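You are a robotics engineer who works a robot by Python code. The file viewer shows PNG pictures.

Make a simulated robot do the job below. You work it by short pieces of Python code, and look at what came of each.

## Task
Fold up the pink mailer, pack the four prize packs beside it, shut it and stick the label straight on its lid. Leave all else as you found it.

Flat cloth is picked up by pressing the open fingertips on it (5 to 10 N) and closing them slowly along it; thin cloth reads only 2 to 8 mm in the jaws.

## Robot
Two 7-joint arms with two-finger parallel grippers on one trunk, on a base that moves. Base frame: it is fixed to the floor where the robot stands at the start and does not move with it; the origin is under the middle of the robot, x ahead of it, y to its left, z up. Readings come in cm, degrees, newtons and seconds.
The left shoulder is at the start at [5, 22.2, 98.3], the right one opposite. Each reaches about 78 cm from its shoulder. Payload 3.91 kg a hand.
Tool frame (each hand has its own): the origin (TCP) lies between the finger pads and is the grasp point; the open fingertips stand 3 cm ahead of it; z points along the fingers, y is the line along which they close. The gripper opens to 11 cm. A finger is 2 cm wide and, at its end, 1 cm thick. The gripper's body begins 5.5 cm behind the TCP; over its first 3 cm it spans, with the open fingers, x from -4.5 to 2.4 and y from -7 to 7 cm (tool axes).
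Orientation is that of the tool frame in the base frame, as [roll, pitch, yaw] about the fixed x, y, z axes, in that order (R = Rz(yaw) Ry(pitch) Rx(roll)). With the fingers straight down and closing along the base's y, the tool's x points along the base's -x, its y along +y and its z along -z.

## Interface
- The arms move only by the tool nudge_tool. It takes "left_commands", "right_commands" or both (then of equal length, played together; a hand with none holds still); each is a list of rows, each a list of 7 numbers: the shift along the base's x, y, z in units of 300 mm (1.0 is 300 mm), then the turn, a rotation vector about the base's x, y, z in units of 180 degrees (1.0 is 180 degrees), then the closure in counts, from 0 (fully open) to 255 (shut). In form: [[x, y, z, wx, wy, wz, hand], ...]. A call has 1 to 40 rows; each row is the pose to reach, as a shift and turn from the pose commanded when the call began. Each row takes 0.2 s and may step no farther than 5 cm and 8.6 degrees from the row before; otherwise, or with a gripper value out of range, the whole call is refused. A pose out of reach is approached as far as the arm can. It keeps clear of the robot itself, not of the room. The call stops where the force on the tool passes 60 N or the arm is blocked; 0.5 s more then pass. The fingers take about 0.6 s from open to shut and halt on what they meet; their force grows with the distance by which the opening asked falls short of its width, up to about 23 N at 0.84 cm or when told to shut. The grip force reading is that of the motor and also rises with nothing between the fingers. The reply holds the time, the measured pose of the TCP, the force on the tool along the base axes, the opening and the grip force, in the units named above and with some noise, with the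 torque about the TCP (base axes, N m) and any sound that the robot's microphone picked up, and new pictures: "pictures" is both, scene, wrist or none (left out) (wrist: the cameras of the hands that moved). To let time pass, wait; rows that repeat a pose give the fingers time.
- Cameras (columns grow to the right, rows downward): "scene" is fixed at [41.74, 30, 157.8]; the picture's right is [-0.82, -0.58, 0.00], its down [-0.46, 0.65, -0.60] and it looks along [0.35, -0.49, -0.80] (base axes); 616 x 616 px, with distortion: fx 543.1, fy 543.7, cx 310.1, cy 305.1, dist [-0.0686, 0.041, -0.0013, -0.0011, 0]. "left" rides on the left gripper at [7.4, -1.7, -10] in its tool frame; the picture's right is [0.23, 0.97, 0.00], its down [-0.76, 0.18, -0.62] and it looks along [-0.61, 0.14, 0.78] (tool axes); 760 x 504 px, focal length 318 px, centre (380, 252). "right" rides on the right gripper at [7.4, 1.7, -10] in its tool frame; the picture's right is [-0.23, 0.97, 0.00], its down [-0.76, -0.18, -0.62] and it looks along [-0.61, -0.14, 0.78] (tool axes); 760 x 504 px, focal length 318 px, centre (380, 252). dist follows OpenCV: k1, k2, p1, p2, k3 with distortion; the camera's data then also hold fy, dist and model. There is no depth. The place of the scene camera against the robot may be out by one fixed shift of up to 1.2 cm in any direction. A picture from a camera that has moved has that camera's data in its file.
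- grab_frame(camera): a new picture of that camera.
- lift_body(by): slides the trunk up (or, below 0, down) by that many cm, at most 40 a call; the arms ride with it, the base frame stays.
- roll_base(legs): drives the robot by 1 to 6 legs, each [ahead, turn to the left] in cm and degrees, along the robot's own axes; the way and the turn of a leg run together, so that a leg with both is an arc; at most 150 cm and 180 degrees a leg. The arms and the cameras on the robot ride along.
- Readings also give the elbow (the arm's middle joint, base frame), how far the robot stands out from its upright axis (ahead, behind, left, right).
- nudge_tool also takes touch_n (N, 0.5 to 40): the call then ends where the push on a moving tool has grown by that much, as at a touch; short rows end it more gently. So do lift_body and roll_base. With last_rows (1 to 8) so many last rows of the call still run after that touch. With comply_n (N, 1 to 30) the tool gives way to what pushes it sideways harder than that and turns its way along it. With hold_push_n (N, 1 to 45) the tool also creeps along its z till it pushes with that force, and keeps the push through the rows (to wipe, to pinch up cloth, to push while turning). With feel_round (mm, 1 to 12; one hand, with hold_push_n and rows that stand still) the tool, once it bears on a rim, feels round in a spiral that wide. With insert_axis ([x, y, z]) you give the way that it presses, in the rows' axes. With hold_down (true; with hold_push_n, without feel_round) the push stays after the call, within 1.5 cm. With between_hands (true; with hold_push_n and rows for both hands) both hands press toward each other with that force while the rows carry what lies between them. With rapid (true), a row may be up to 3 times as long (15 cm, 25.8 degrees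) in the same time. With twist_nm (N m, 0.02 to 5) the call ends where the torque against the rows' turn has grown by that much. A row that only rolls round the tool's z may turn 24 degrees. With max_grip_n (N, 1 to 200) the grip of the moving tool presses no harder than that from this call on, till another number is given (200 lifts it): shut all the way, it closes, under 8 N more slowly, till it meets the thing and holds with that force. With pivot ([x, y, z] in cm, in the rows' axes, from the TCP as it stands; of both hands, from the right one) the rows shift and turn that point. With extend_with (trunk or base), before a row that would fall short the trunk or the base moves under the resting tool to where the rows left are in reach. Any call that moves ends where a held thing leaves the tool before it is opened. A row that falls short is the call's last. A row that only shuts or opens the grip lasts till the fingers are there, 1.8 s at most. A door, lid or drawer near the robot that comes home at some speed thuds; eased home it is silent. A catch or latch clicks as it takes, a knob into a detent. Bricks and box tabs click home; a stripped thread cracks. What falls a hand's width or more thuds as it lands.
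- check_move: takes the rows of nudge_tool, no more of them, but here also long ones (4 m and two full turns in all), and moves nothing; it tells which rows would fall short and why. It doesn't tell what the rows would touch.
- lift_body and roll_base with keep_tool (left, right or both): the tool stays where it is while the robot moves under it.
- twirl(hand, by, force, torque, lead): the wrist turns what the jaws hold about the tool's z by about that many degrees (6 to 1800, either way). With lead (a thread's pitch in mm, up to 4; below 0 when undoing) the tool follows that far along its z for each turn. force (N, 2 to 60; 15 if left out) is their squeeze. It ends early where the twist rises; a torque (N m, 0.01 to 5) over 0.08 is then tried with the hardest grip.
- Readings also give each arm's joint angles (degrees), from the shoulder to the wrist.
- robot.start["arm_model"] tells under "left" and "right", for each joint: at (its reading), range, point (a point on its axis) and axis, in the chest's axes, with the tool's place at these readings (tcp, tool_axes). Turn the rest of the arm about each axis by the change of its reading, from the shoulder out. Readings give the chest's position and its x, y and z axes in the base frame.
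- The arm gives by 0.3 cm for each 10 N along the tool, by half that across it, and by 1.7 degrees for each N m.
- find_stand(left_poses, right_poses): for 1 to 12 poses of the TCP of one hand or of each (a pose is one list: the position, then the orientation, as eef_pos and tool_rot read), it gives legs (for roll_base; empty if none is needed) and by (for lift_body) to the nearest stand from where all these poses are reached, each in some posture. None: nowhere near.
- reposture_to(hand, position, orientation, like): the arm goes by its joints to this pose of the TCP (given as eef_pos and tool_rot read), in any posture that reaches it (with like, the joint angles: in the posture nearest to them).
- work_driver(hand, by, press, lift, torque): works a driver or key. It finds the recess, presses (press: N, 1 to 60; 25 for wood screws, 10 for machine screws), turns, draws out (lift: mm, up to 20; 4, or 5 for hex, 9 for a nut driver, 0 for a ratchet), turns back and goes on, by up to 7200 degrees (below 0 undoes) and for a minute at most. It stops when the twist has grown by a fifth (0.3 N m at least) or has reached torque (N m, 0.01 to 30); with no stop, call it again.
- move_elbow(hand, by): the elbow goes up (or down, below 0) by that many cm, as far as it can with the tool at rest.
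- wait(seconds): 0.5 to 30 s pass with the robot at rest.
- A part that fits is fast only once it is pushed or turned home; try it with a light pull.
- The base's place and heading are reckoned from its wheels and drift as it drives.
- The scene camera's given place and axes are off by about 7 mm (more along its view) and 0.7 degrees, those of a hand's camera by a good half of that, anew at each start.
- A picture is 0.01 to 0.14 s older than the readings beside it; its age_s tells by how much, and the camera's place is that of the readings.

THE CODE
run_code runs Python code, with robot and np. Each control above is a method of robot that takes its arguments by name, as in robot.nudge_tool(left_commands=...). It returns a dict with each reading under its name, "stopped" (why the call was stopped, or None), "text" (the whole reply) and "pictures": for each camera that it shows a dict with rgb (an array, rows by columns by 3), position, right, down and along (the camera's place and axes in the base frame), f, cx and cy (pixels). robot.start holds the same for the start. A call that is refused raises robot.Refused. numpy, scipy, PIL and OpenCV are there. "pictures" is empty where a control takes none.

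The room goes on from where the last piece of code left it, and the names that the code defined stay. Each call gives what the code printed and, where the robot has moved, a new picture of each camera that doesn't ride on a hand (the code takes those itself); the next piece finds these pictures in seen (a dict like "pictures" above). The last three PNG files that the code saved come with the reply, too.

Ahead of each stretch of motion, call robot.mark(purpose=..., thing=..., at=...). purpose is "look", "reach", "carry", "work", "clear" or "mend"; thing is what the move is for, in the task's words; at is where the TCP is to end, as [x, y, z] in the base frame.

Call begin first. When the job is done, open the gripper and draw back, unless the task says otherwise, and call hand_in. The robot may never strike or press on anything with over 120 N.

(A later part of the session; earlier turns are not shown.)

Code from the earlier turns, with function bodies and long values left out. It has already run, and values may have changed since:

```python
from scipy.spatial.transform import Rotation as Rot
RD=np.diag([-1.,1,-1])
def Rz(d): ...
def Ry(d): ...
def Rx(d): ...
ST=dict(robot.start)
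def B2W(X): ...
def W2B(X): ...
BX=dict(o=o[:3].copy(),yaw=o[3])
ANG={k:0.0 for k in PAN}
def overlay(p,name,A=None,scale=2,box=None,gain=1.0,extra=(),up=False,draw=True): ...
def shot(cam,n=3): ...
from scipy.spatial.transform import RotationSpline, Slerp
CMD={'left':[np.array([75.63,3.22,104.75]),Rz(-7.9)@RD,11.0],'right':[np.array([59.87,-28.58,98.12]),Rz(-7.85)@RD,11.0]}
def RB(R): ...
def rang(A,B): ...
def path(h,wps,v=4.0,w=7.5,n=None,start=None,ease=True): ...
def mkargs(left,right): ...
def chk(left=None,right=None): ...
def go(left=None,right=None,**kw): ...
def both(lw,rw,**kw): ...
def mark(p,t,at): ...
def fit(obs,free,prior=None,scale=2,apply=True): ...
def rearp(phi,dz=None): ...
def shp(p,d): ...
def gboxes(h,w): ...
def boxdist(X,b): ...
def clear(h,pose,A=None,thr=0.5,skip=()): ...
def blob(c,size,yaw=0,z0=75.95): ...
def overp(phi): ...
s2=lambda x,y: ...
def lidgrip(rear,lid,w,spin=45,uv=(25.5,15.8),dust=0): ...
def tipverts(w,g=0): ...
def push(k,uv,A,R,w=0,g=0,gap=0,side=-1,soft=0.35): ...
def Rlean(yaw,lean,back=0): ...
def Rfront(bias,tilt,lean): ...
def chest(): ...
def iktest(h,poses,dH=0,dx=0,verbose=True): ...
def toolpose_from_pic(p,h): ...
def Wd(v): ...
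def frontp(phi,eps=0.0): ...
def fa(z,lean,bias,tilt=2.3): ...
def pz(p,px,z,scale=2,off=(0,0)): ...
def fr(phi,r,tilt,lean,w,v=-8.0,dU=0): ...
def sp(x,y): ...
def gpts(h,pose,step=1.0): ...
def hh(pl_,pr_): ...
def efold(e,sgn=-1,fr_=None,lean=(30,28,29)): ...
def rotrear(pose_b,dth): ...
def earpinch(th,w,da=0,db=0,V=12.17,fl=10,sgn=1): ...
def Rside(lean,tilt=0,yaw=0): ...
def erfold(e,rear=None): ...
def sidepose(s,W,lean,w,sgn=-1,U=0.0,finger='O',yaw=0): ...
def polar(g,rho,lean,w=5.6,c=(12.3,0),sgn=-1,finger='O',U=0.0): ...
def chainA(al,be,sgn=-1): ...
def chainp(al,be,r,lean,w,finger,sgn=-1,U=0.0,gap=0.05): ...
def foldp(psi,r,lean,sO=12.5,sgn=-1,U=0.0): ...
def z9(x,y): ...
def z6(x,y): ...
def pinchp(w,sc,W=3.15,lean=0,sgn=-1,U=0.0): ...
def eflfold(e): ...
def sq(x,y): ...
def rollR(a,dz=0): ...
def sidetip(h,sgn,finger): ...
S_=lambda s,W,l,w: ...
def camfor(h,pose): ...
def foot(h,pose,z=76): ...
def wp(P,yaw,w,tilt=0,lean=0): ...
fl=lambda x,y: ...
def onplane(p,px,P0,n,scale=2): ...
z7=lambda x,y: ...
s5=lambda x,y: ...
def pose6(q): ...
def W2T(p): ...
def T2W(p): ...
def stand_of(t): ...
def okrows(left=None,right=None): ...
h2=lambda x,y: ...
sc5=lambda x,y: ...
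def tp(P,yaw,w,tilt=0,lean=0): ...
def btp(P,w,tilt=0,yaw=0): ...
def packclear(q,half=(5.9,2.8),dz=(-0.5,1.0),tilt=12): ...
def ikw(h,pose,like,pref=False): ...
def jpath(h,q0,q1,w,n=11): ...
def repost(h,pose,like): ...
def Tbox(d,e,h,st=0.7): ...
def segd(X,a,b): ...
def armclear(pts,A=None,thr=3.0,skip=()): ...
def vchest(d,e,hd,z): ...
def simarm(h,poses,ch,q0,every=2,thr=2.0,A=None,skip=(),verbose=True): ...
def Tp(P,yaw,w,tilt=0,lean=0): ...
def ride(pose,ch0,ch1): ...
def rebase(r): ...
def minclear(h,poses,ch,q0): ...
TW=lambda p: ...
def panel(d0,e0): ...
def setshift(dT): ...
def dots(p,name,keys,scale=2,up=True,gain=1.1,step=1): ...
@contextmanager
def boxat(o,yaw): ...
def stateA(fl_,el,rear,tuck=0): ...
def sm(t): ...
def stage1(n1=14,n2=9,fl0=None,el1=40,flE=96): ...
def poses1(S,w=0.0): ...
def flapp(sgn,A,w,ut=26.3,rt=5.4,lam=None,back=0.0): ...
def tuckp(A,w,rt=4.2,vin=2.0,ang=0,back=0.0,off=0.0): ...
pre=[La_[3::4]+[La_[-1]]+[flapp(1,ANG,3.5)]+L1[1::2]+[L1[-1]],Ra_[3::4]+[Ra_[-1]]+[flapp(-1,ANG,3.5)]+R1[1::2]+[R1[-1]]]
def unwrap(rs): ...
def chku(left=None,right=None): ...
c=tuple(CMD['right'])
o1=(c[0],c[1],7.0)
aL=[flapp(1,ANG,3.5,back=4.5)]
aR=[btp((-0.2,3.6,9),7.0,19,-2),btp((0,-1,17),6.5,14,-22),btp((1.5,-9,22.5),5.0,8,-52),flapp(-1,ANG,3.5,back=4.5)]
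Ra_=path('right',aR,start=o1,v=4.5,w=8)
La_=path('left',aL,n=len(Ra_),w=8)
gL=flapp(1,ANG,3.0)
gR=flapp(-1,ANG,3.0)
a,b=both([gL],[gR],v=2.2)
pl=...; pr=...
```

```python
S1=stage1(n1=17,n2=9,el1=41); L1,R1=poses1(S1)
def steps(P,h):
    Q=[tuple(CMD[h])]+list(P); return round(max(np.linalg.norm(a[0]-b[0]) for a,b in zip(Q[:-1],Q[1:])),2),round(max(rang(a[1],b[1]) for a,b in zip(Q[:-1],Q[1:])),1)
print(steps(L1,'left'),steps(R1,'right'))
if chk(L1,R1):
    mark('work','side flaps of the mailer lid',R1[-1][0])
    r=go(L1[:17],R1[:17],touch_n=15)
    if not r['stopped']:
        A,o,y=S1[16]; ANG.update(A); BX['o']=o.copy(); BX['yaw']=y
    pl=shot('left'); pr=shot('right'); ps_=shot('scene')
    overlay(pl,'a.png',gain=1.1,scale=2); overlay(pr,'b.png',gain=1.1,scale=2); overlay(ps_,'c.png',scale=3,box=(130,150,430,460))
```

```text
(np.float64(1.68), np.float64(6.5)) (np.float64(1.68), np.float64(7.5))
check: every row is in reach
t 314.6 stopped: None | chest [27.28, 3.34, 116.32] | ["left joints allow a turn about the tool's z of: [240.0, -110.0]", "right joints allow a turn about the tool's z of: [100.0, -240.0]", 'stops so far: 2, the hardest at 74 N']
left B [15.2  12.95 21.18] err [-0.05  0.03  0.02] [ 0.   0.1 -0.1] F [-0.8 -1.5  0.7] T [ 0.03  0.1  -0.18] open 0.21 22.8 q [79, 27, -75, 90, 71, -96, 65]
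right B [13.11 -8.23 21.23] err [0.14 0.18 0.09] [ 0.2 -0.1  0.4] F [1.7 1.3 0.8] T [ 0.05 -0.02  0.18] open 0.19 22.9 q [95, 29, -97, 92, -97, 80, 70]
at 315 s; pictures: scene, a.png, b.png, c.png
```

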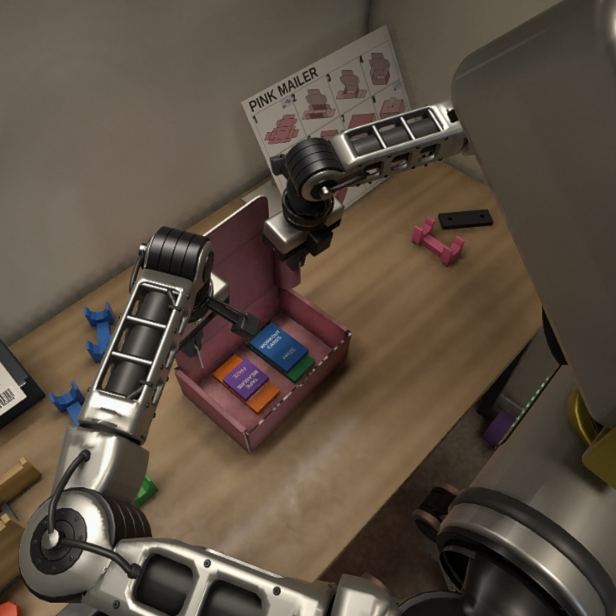

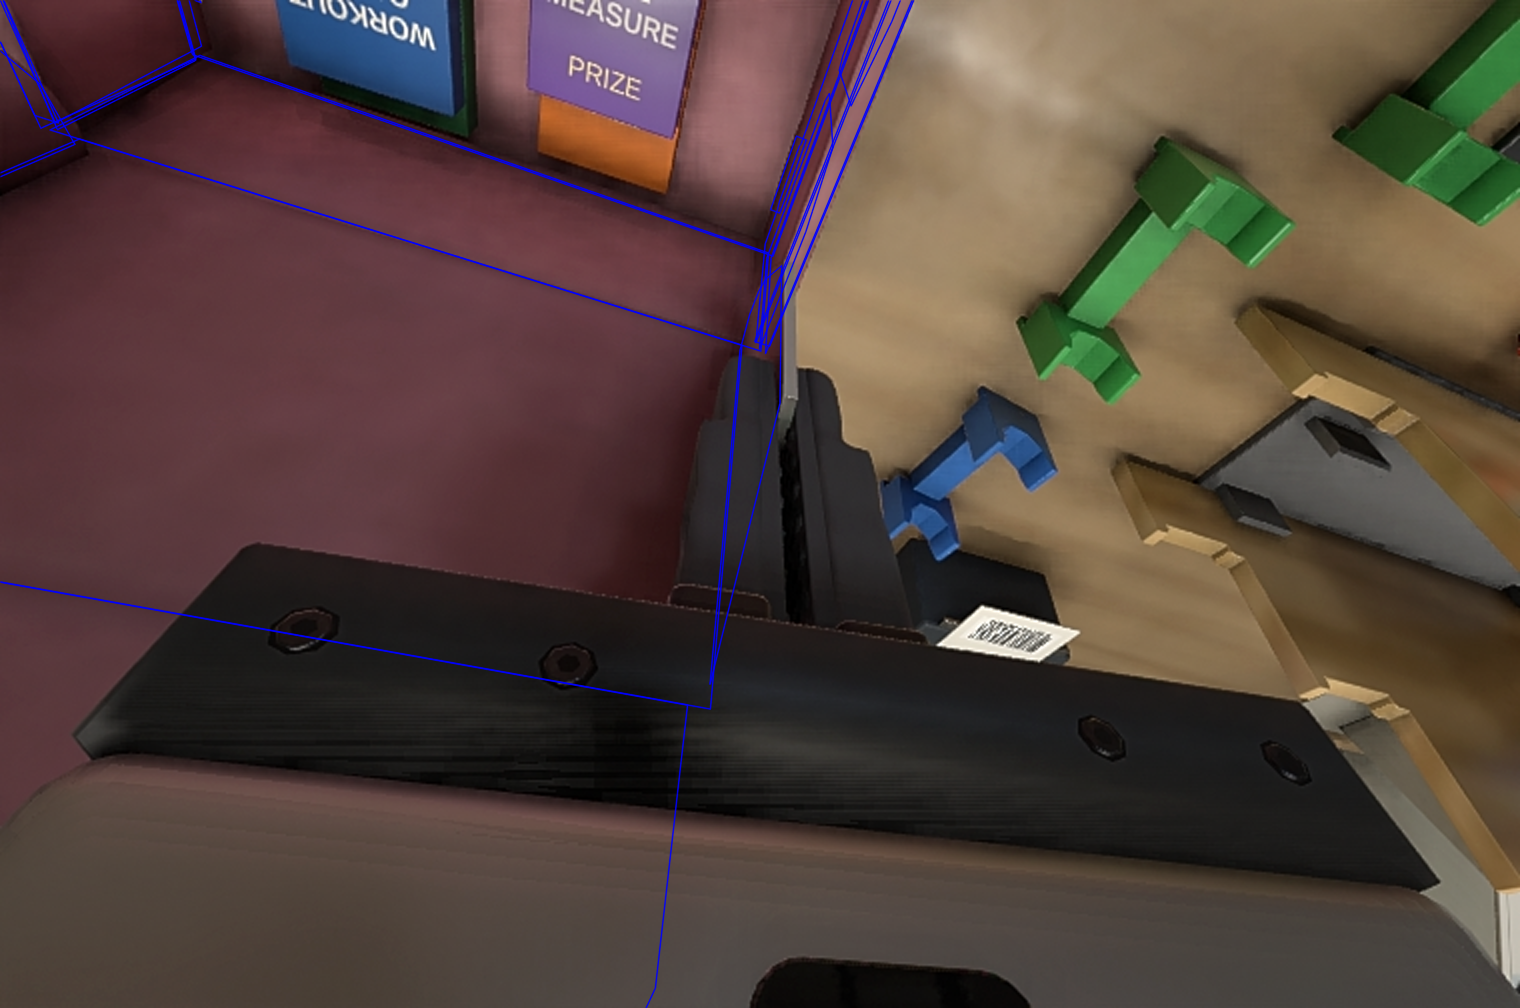

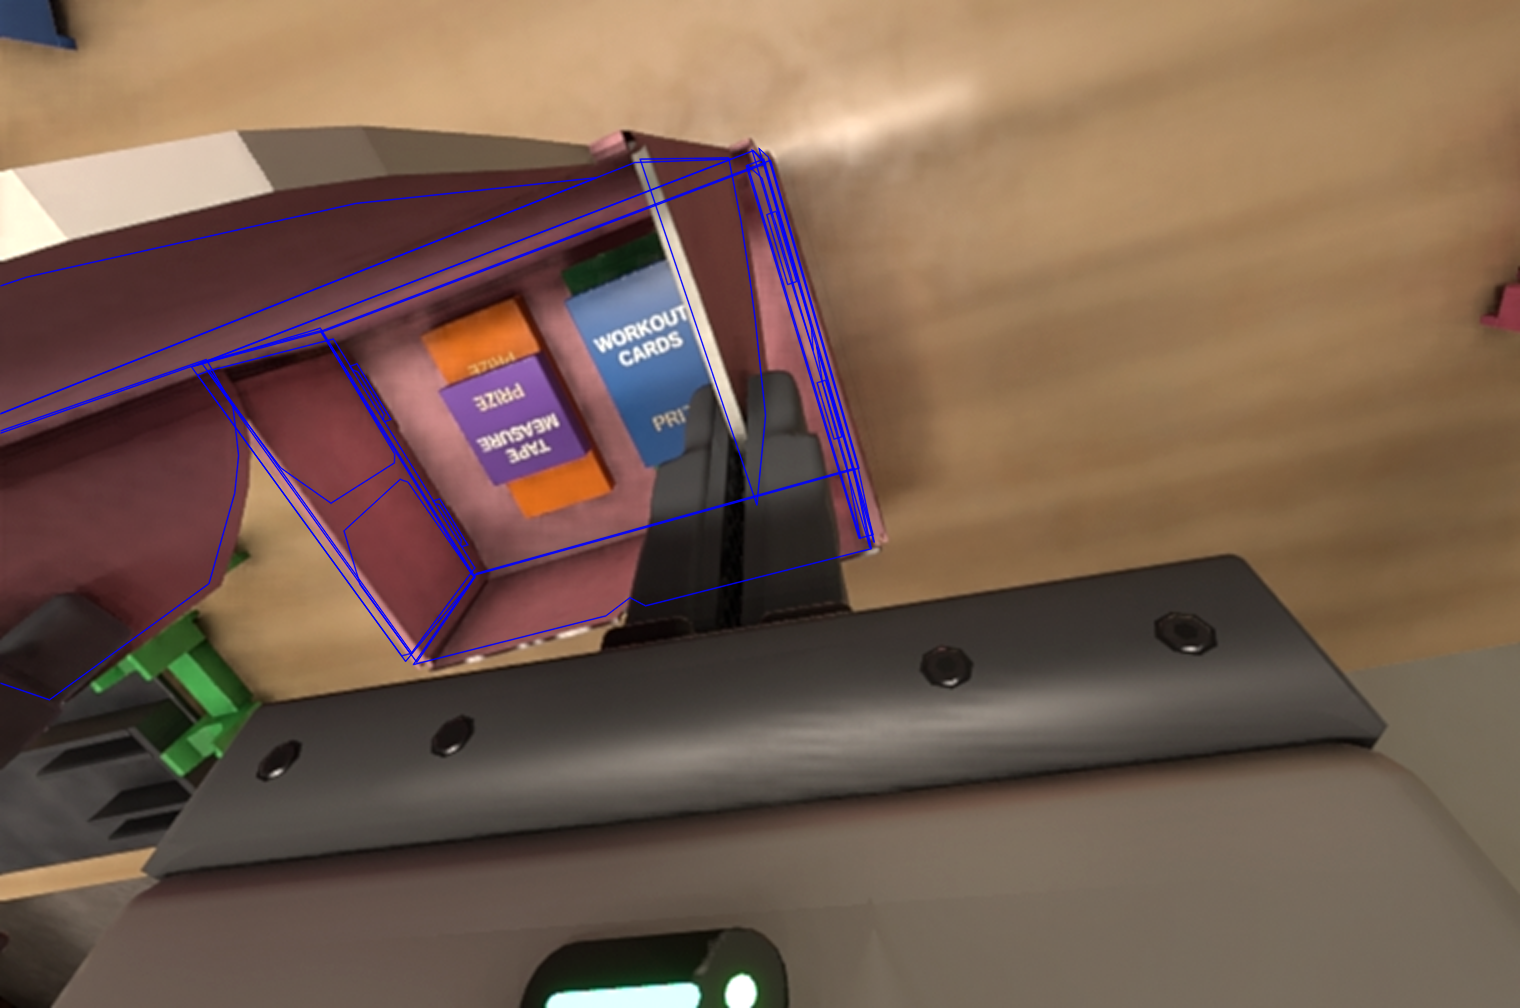

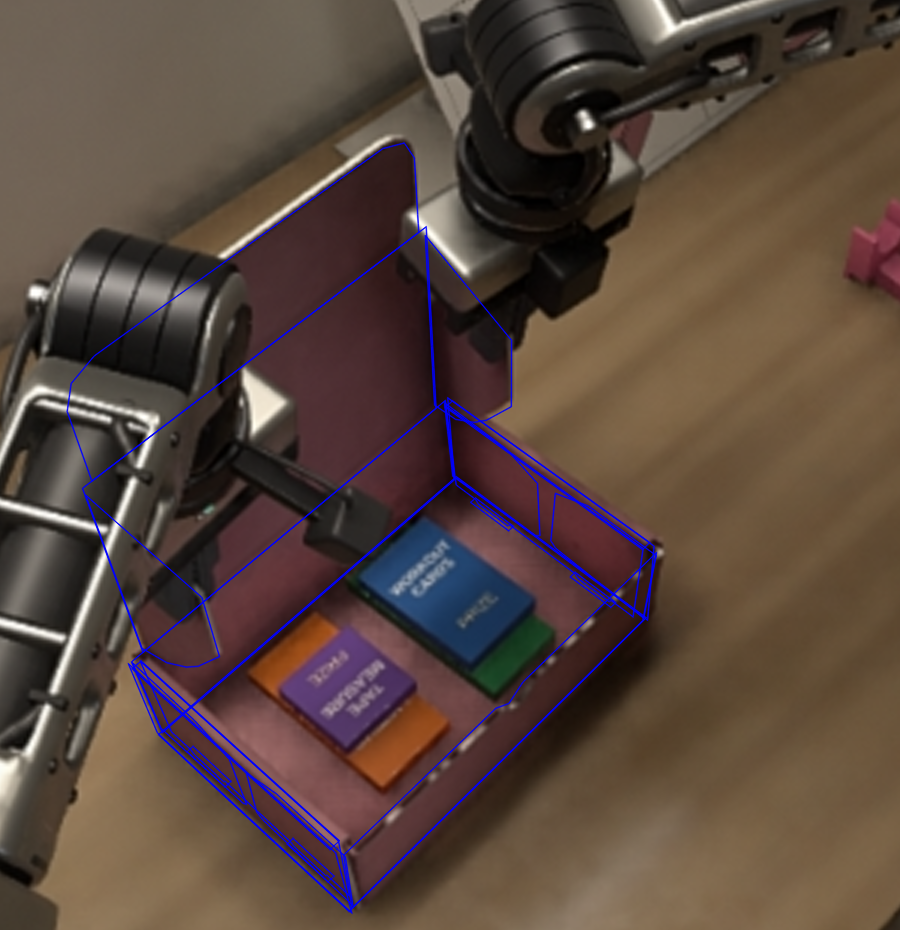

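```python
print(steps(L1[17:],'left'),steps(R1[17:],'right'))
if chk(L1[17:],R1[17:]):
    r=go(L1[17:],R1[17:],touch_n=12)
    if not r['stopped']: ANG.update(S1[-1][0])
    print(ST['right_elbow'],ST['left_elbow'])
    pl=shot('left'); pr=shot('right'); ps_=shot('scene')
    overlay(pl,'a.png',gain=1.2,scale=2); overlay(pr,'b.png',gain=1.2,scale=2); overlay(ps_,'c.png',scale=3,box=(130,200,430,510))
```

```text
(np.float64(1.68), np.float64(6.5)) (np.float64(1.68), np.float64(6.5))
check: every row is in reach
t 320.1 stopped: None | chest [27.26, 3.26, 115.91] | ["left joints allow a turn about the tool's z of: [320.0, -130.0]", "right joints allow a turn about the tool's z of: [20.0, -320.0]", 'stops so far: 2, the hardest at 74 N']
left B [-6.26 10.52 12.49] err [-0.1  -0.2   0.18] [ 0.3 -0.2  0.2] F [ 1.5 -0.9  2.3] T [0.22 0.03 0.01] open 0.21 22.9 q [61, 37, -100, 126, -1, -90, 104]
right B [ -6.11 -10.73  12.2 ] err [ 0.11 -0.01 -0.02] [ 0.  -0.1  0.6] F [-1.   0.9 -1.5] T [-0.03  0.02  0.25] open 0.19 23.1 q [103, 11, -147, 126, -164, 83, 152]
[58.17, -26.84, 120.92] [57.66, 38.98, 103.49]
at 320 s; pictures: scene, a.png, b.png, c.png
```

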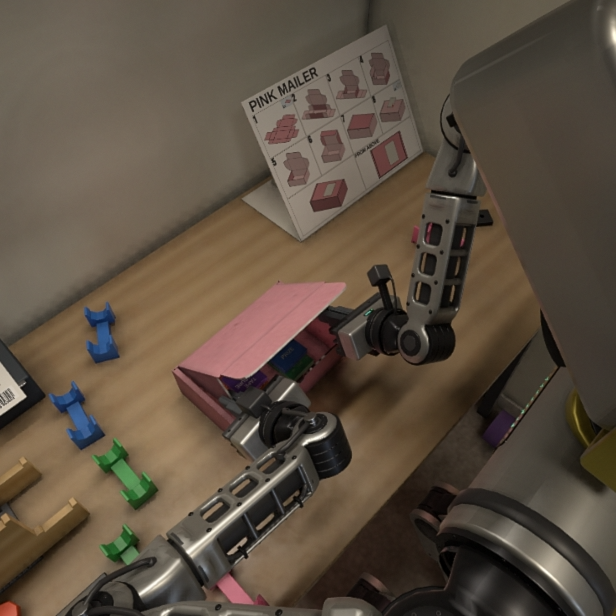

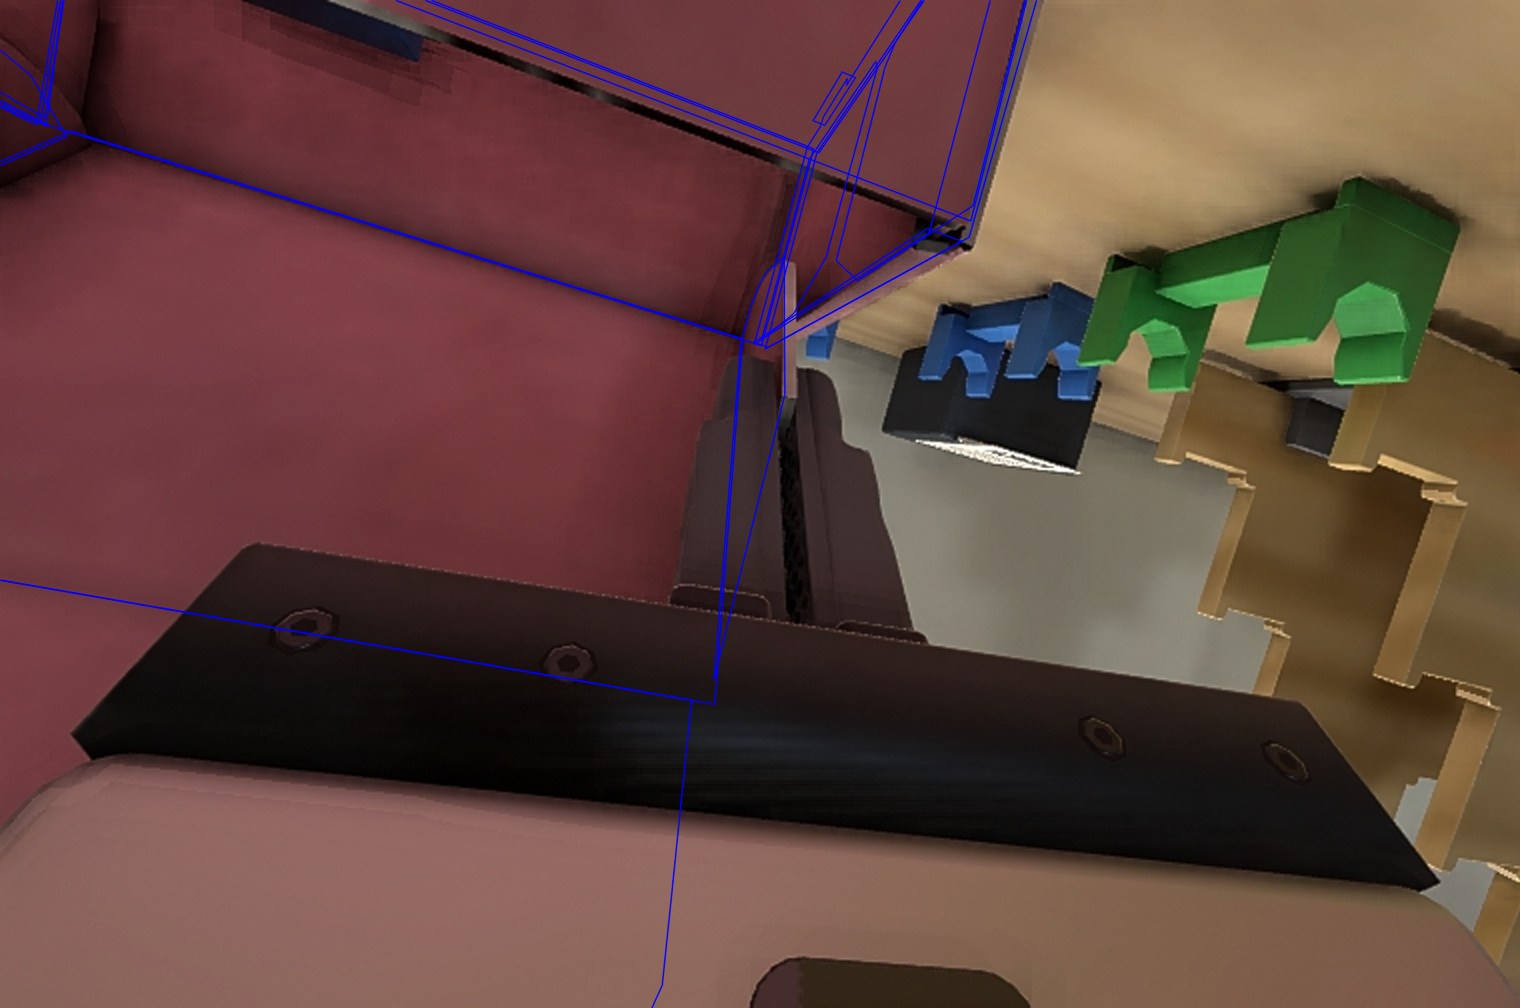

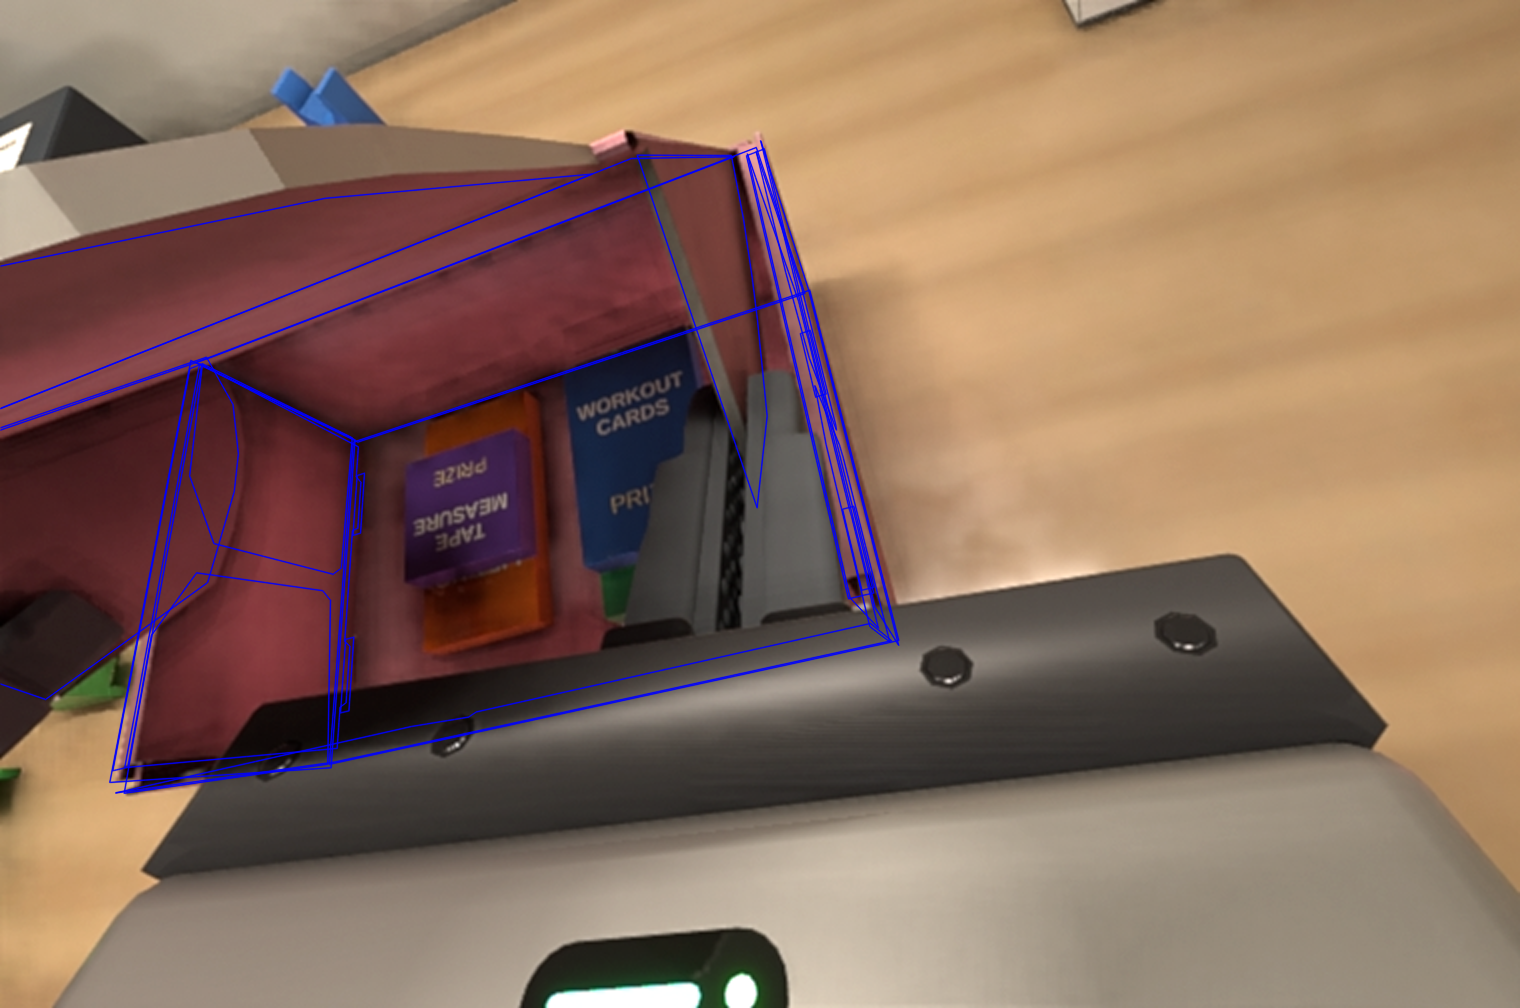

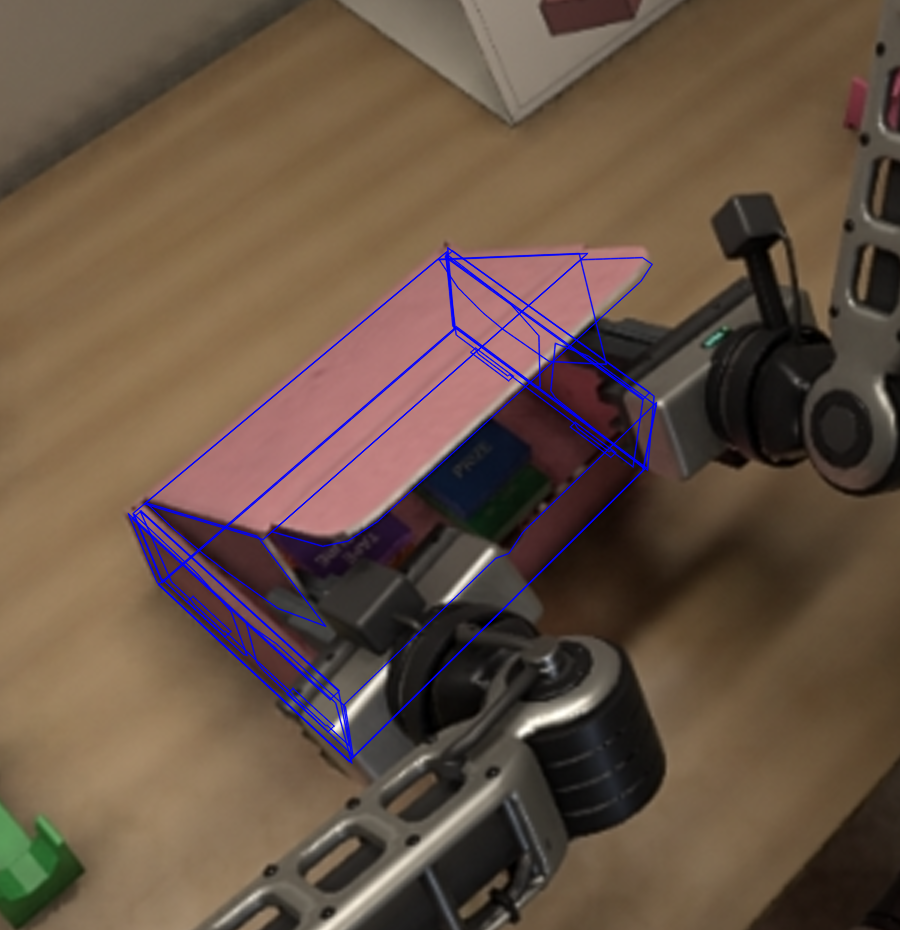

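```python
AE=dict(ANG); chs=chest(); qr=ST['right_joint angles']
c=tuple(CMD['right']); st=(c[0],c[1],2.2)
b1=(c[0]-3.6*c[1][:,2],c[1],2.2)
t0=tuckp(AE,3.0,rt=4.5,vin=1.3,back=4.0,off=-0.25)
Rm=Slerp([0,1],Rot.from_matrix([c[1],t0[1]]))
def mid(P,s,w=2.6): return (B2W(np.array(P,float))-3*Rm(s).as_matrix()[:,2],Rm(s).as_matrix(),w)
print(W2B(b1[0]+3*b1[1][:,2]),W2B(t0[0]+3*t0[1][:,2]),rang(c[1],t0[1]))
for name,wps in dict(a=[b1,mid((-6.5,-16,13.5),0.12),mid((-5.5,-17,16),0.45),t0],b=[b1,mid((-5.5,-17,12.5),0.1),mid((-3,-19,15),0.4),mid((-5,-17,18.5),0.75),t0]).items():
    P=path('right',wps,start=st,w=8); print(name,len(P),okrows(right=[st]+P))
    simarm('right',P,chs,qr,every=2,thr=1.0,A=AE)
```

```text
[ -6.73228603 -10.70473642  12.53364164] [ -6.88087389 -13.4         21.05810539] 122.93146401181396
a 18 row 4, 5, 6, 7, 8, 9, 10 (row 4: joint 3, 5 at its end (1 is at the shoulder); short by 3.1 cm and 
0 tip [24.2 58.6 11.8] [103, 11, -144, 130, -161, 88, 151] 0.2 elb [15. 42. 45.] D 28.4  | 
2 tip [23.5 54.4 13.4] [111, 29, -144, 138, -161, 73, 145] 0.8 elb [12. 33. 48.] D 24.9  | 
4 tip [23.8 52.5 14.3] [95, 64, -123, 137, -161, 51, 116] 0.0 elb [ 2. 20. 40.] D 25.1  | 
6 tip [24.5 52.1 15.2] [104, 70, -127, 131, -136, 30, 102] 0.0 elb [-1. 19. 41.] D 28.2  | 
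8 tip [24.6 52.4 16.2] [115, 69, -138, 122, -84, 16, 62] 0.0 elb [-1. 19. 44.] D 31.7  | 
10 tip [24.2 52.9 17.3] [99, 72, -121, 114, -42, 27, 27] 0.0 elb [-2. 18. 41.] D 35.2  | 
12 tip [23.9 53.6 18.5] [89, 71, -112, 106, -20, 39, 14] 0.0 elb [-1. 19. 39.] D 38.4  | 
14 tip [23.5 54.4 19.8] [81, 67, -108, 99, -6, 50, 9] 0.0 elb [ 0. 20. 37.] D 41.3  | 
16 tip [23.2 55.5 20.9] [76, 63, -105, 93, 5, 59, 8] 0.0 elb [ 2. 21. 36.] D 43.3  | 
17 tip [23.1 55.9 21.1] [74, 62, -105, 92, 8, 61, 8] 0.0 elb [ 2. 21. 35.] D 43.7  | 
b 19 row 4, 5, 6, 7, 8, 9, 10, 11 (row 4: joint 3, 5 at its end (1 is at the shoulder); short by 3.7 cm and 
0 tip [24.3 58.6 11.9] [103, 11, -144, 130, -161, 88, 151] 0.1 elb [15. 42. 45.] D 28.4  | 
2 tip [24.2 53.7 12.6] [110, 29, -144, 136, -161, 74, 143] 1.0 elb [12. 33. 47.] D 25.9  | 
4 tip [25.6 51.  13. ] [74, 67, -102, 133, -161, 52, 105] 0.0 elb [-0. 20. 36.] D 26.9  | 
6 tip [27.  50.3 14.2] [82, 72, -104, 126, -132, 34, 90] 0.0 elb [-2. 19. 38.] D 30.3  | 
8 tip [27.1 50.5 15.4] [88, 73, -107, 118, -92, 27, 61] 0.0 elb [-2. 18. 39.] D 33.6  | 
10 tip [26.4 51.1 16.6] [84, 73, -102, 111, -56, 31, 34] 0.0 elb [-2. 18. 38.] D 36.5  | 
12 tip [25.6 51.9 17.8] [77, 72, -96, 104, -34, 40, 21] 0.0 elb [-2. 19. 37.] D 39.2  | 
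14 tip [24.8 52.7 19.1] [72, 69, -93, 98, -19, 50, 16] 0.0 elb [-1. 19. 36.] D 41.6  | 
16 tip [23.8 54.5 20.3] [67, 65, -91, 93, -7, 57, 14] 0.0 elb [ 0. 20. 34.] D 43.1  | 
18 tip [23.1 55.9 21.1] [63, 63, -90, 92, 0, 61, 14] 0.0 elb [ 1. 21. 33.] D 43.7  |
at 320 s; pictures: scene
```

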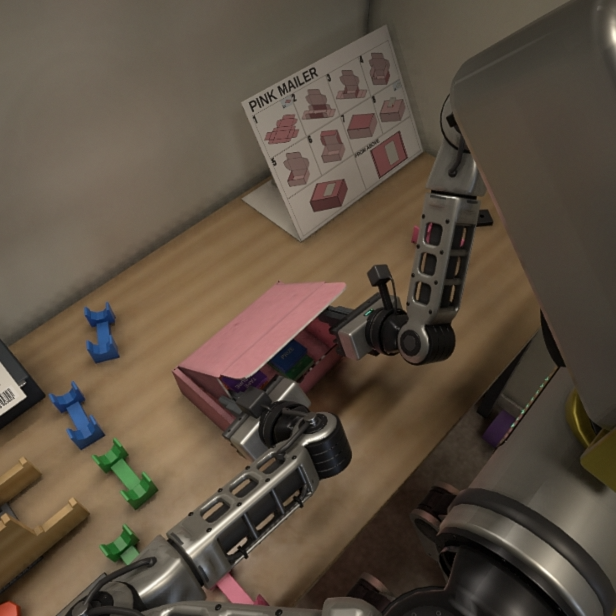

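```python
qb=ikw('right',b1,qr)[0]; print(qb.round())
def show(P,A,tag):
    bad=[(i,clear('right',q,A,thr=0.9)) for i,q in enumerate(P)]; print(tag,len(P),okrows(right=[st]+P),[b for b in bad if b[1]])
b2=(B2W([-6.6,-12.5,12.9])-3*c[1][:,2],c[1],2.2)
for like in ([60,62,-88,95,0,58,12],[85,62,-115,92,15,60,5],[45,55,-70,95,-10,60,20]):
    qt=ikw('right',t0,like,True)[0]; J=jpath('right',qb,qt,2.6,n=7); print(qt.round(),[W2B(p[0][0]+3*p[0][1][:,2]).round(1).tolist() for p in J])
def ori(tilt,lean,yaw): return RB(Rx(lean)@Ry(-tilt)@Rz(yaw)@RD)
def mp(P,R,w=2.6): return (B2W(np.array(P,float))-3*R[:,2],R,w)
print(rang(ori(59,0,174),c[1]))
for name,wps in dict(
  c=[b1,mp((-6.5,-15,13.5),ori(50,8,176)),mp((-5.5,-19,16),ori(30,35,185)),mp((-6,-17,19),ori(12,68,205)),t0],
  d=[b1,mp((-6.0,-16,13.0),ori(48,0,176)),mp((-4,-21,14),ori(25,15,180)),mp((-5,-19,18),ori(10,55,200)),t0],
  e=[b1,mp((-6.5,-14.5,13.5),ori(52,15,176)),mp((-6,-17,16),ori(35,45,180)),mp((-6.5,-16,19),ori(15,72,200)),t0]).items():
    P=path('right',wps,start=st,w=8); show(P,AE,name)
    simarm('right',P,chs,qr,every=3,thr=1.0,A=AE)
```

```text
[ 104.   10. -145.  133. -161.   90.  153.]
[ 62.  63. -88.  92.  -1.  61.  15.] [[-6.7, -10.7, 12.5], [-10.3, -16.5, 6.5], [-17.5, -18.1, 2.9], [-23.7, -15.0, 3.4], [-24.2, -10.0, 7.9], [-17.7, -8.1, 14.5], [-6.9, -13.4, 21.1]]
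[  82.   61. -116.   92.   14.   62.    3.] [[-6.7, -10.7, 12.5], [-10.0, -19.8, 7.1], [-17.8, -23.5, 4.0], [-24.9, -20.7, 4.5], [-25.9, -14.2, 8.6], [-19.0, -10.0, 14.8], [-6.9, -13.4, 21.1]]
[ 48.  61. -69.  92. -11.  62.  23.] [[-6.7, -10.7, 12.5], [-10.7, -14.1, 6.3], [-17.4, -14.2, 2.7], [-22.8, -11.1, 3.4], [-22.9, -7.2, 8.0], [-16.7, -6.9, 14.6], [-6.9, -13.4, 21.1]]
1.045394718773578
c 22 row 4, 5, 6, 7, 8, 9, 10, 11, 12, 13, 14, 15 (row 4: joint 3, 5 at its end (1 is at the shoulder); short by 2.0 cm and  []
0 tip [24.2 58.6 11.8] [103, 11, -144, 130, -161, 88, 151] 0.2 elb [16. 42. 45.] D 28.4  | 
3 tip [23.8 52.9 14.1] [115, 46, -144, 138, -161, 56, 129] 0.5 elb [ 7. 26. 47.] D 24.8  | 
6 tip [24.7 50.3 16. ] [120, 70, -143, 127, -116, 21, 74] 0.0 elb [-2. 19. 44.] D 29.6  | 
9 tip [24.5 51.5 18.1] [98, 76, -120, 115, -36, 26, -15] 0.0 elb [-4. 18. 40.] D 35.0  | 
12 tip [24.  52.6 19.4] [86, 72, -110, 103, -12, 44, -33] 0.0 elb [-2. 19. 38.] D 39.7  | 
15 tip [23.6 53.6 20.1] [85, 67, -112, 97, -4, 52, -19] 0.0 elb [ 0. 20. 38.] D 41.7  | 
18 tip [23.3 54.8 20.7] [83, 63, -114, 93, 6, 59, -6] 0.0 elb [ 2. 21. 37.] D 43.1  | 
21 tip [23.1 55.9 21.1] [81, 61, -115, 92, 13, 62, 4] 0.0 elb [ 3. 21. 37.] D 43.7  | 
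d 22 ok []
0 tip [24.2 58.6 11.8] [103, 11, -144, 130, -161, 88, 151] 0.2 elb [15. 42. 45.] D 28.4  | 
3 tip [24.8 51.3 13.3] [115, 43, -144, 135, -155, 58, 122] 0.0 elb [ 8. 27. 48.] D 26.2  | 
6 tip [26.2 48.5 14.4] [123, 58, -144, 122, -106, 32, 70] 0.0 elb [ 2. 22. 48.] D 32.1  | 
9 tip [25.7 49.7 16.8] [112, 70, -132, 112, -55, 32, 7] 0.0 elb [-1. 19. 43.] D 35.9  | 
12 tip [24.9 50.6 18.5] [98, 69, -119, 101, -25, 46, -18] 0.0 elb [-1. 19. 41.] D 40.4  | 
15 tip [24.2 52.  19.6] [93, 66, -118, 94, -10, 55, -11] 0.0 elb [ 1. 20. 40.] D 42.8  | 
18 tip [23.6 54.  20.6] [87, 63, -117, 91, 4, 61, -3] 0.0 elb [ 2. 21. 38.] D 43.8  | 
21 tip [23.1 55.9 21.1] [83, 60, -117, 92, 15, 62, 3] 0.0 elb [ 3. 21. 37.] D 43.7  | 
e 21 row 4, 5, 6, 7, 8, 9, 10, 11, 12, 13, 14, 15, 16, 17, 18, 19 (row 4: joint 3, 5 at its end (1 is at the shoulder); short by 2.2 cm and  []
0 tip [24.2 58.6 11.8] [103, 11, -144, 130, -161, 88, 151] 0.1 elb [15. 42. 45.] D 28.4  | 
3 tip [23.6 54.4 13.8] [115, 38, -144, 138, -161, 61, 142] 1.1 elb [ 9. 29. 48.] D 24.8  | 
6 tip [24.1 52.2 15.6] [33, 74, -54, 132, -134, 33, 80] 0.0 elb [-7. 18. 33.] D 27.6  | 
9 tip [23.9 52.9 17.9] [35, 76, -55, 118, -57, 26, 5] 0.0 elb [-7. 18. 34.] D 33.4  | 
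12 tip [23.5 53.4 19.4] [32, 69, -48, 105, -35, 47, -11] 0.0 elb [-5. 19. 30.] D 38.7  | 
15 tip [23.3 54.1 20.2] [37, 65, -52, 99, -29, 56, 6] 0.0 elb [-3. 20. 29.] D 41.2  | 
18 tip [23.2 55.3 20.9] [39, 61, -55, 93, -22, 62, 22] 0.0 elb [-2. 21. 28.] D 43.1  | 
20 tip [23.1 55.9 21.1] [39, 59, -56, 92, -19, 63, 28] 0.0 elb [-1. 22. 28.] D 43.7  |
at 320 s; pictures: scene
```

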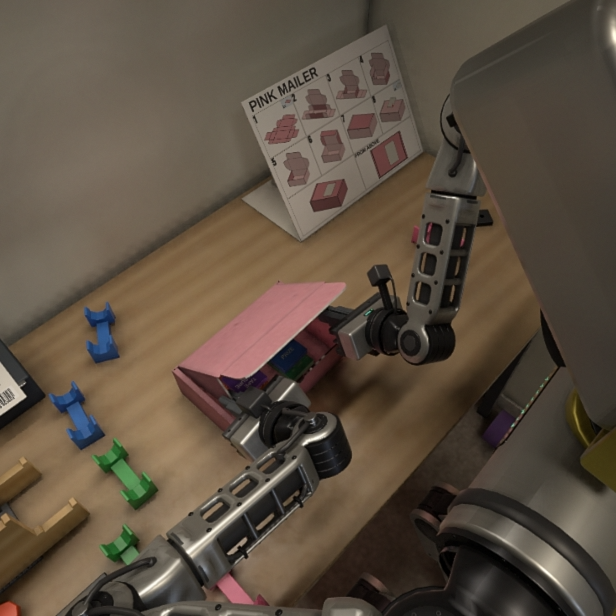

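```python
def dense(P,start,k=3):
    out=[]; Q=[start]+list(P)
    for a,b in zip(Q[:-1],Q[1:]):
        S=Slerp([0,1],Rot.from_matrix([a[1],b[1]]))
        for s in np.arange(1,k+1)/k: out.append((a[0]+(b[0]-a[0])*s,S(s).as_matrix(),a[2]+(b[2]-a[2])*s))
    return out
A2=dict(AE); A2['dustR']=90
P=[(c[0]-1.5*c[1][:,2],c[1],2.2),(c[0]-3.2*c[1][:,2],c[1],2.2)]
P+=path('right',[mp((-6.2,-16,13.2),ori(48,0,176)),mp((-4.5,-20.5,14.5),ori(25,15,182)),mp((-5.3,-18.5,18.3),ori(10,55,205)),t0],start=P[-1],w=8,ease=True)
print(len(P),[(i,s) for i,s in enumerate(clear('right',q,A2,thr=0.8) for q in dense(P,st)) if s])
P2=[tuckp(stateA([96,90],el,89.5,th),0.3,rt=4.5,vin=1.3) for th,el in [(0,41),(30,41),(60,41),(90,38),(102,34),(102,22)]]
t=chku(right=[st]+P+P2); print(t, min(hh(tuple(CMD['left']),q) for q in P))
if 'every row' in t:
    mark('clear','right flap of the mailer lid',P[1][0])
    r=go(right=[st])
    mark('reach','tuck of the mailer lid',P2[0][0])
    r=go(right=P); print(ST['right_elbow'])
    pl=shot('left'); pr=shot('right'); ps_=shot('scene')
    overlay(pl,'a.png',gain=1.2,scale=2); overlay(pr,'b.png',gain=1.2,scale=2); overlay(ps_,'c.png',scale=3,box=(130,200,430,510))
```

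```text
24 [(0, 'f+/dustR:0.5'), (1, 'f+/dustR:0.5'), (2, 'f+/dustR:0.5'), (3, 'f+/dustR:0.5'), (4, 'f+/dustR:0.7')]
every row is in reach (9.0, 'body2')
t 320.8 stopped: None | chest [27.26, 3.26, 115.92] | ["right joints allow a turn about the tool's z of: [20.0, -320.0]", 'stops so far: 2, the hardest at 74 N']
left B [-6.31 10.56 12.45] err [-0.14 -0.17  0.14] [ 0.3 -0.2  0.1] F [ 2.1 -0.9  2.7] T [ 0.2  -0.13 -0.04] open 0.21 22.7 q [61, 37, -100, 126, -2, -89, 104]
right B [ -6.02 -10.81  12.12] err [ 0.16 -0.08 -0.09] [ 0.  -0.2  0.2] F [0.1 0.  0.1] T [-0.01 -0.01 -0.02] open 2.23 0.0 q [103, 11, -146, 125, -164, 84, 152]
t 326.0 stopped: None | chest [27.12, 3.18, 115.71] | ["right joints allow a turn about the tool's z of: [180.0, -230.0]", 'stops so far: 2, the hardest at 74 N']
left B [-6.3  10.77 12.38] err [-0.14  0.04  0.07] [ 0.1 -0.2  0.2] F [-1.2 -0.5  1.7] T [ 0.13 -0.08 -0.01] open 0.21 23.1 q [61, 37, -100, 126, -2, -90, 104]
right B [ -6.74 -16.44  21.13] err [ 0.12 -0.04  0.06] [0.3 0.2 0.2] F [ 0.5  0.9 -0.5] T [ 0.03 -0.01  0.02] open 2.97 0.1 q [79, 61, -111, 92, 11, 62, 6]
[42.71, -45.84, 112.13]
at 326 s; pictures: scene, a.png, b.png, c.png
```

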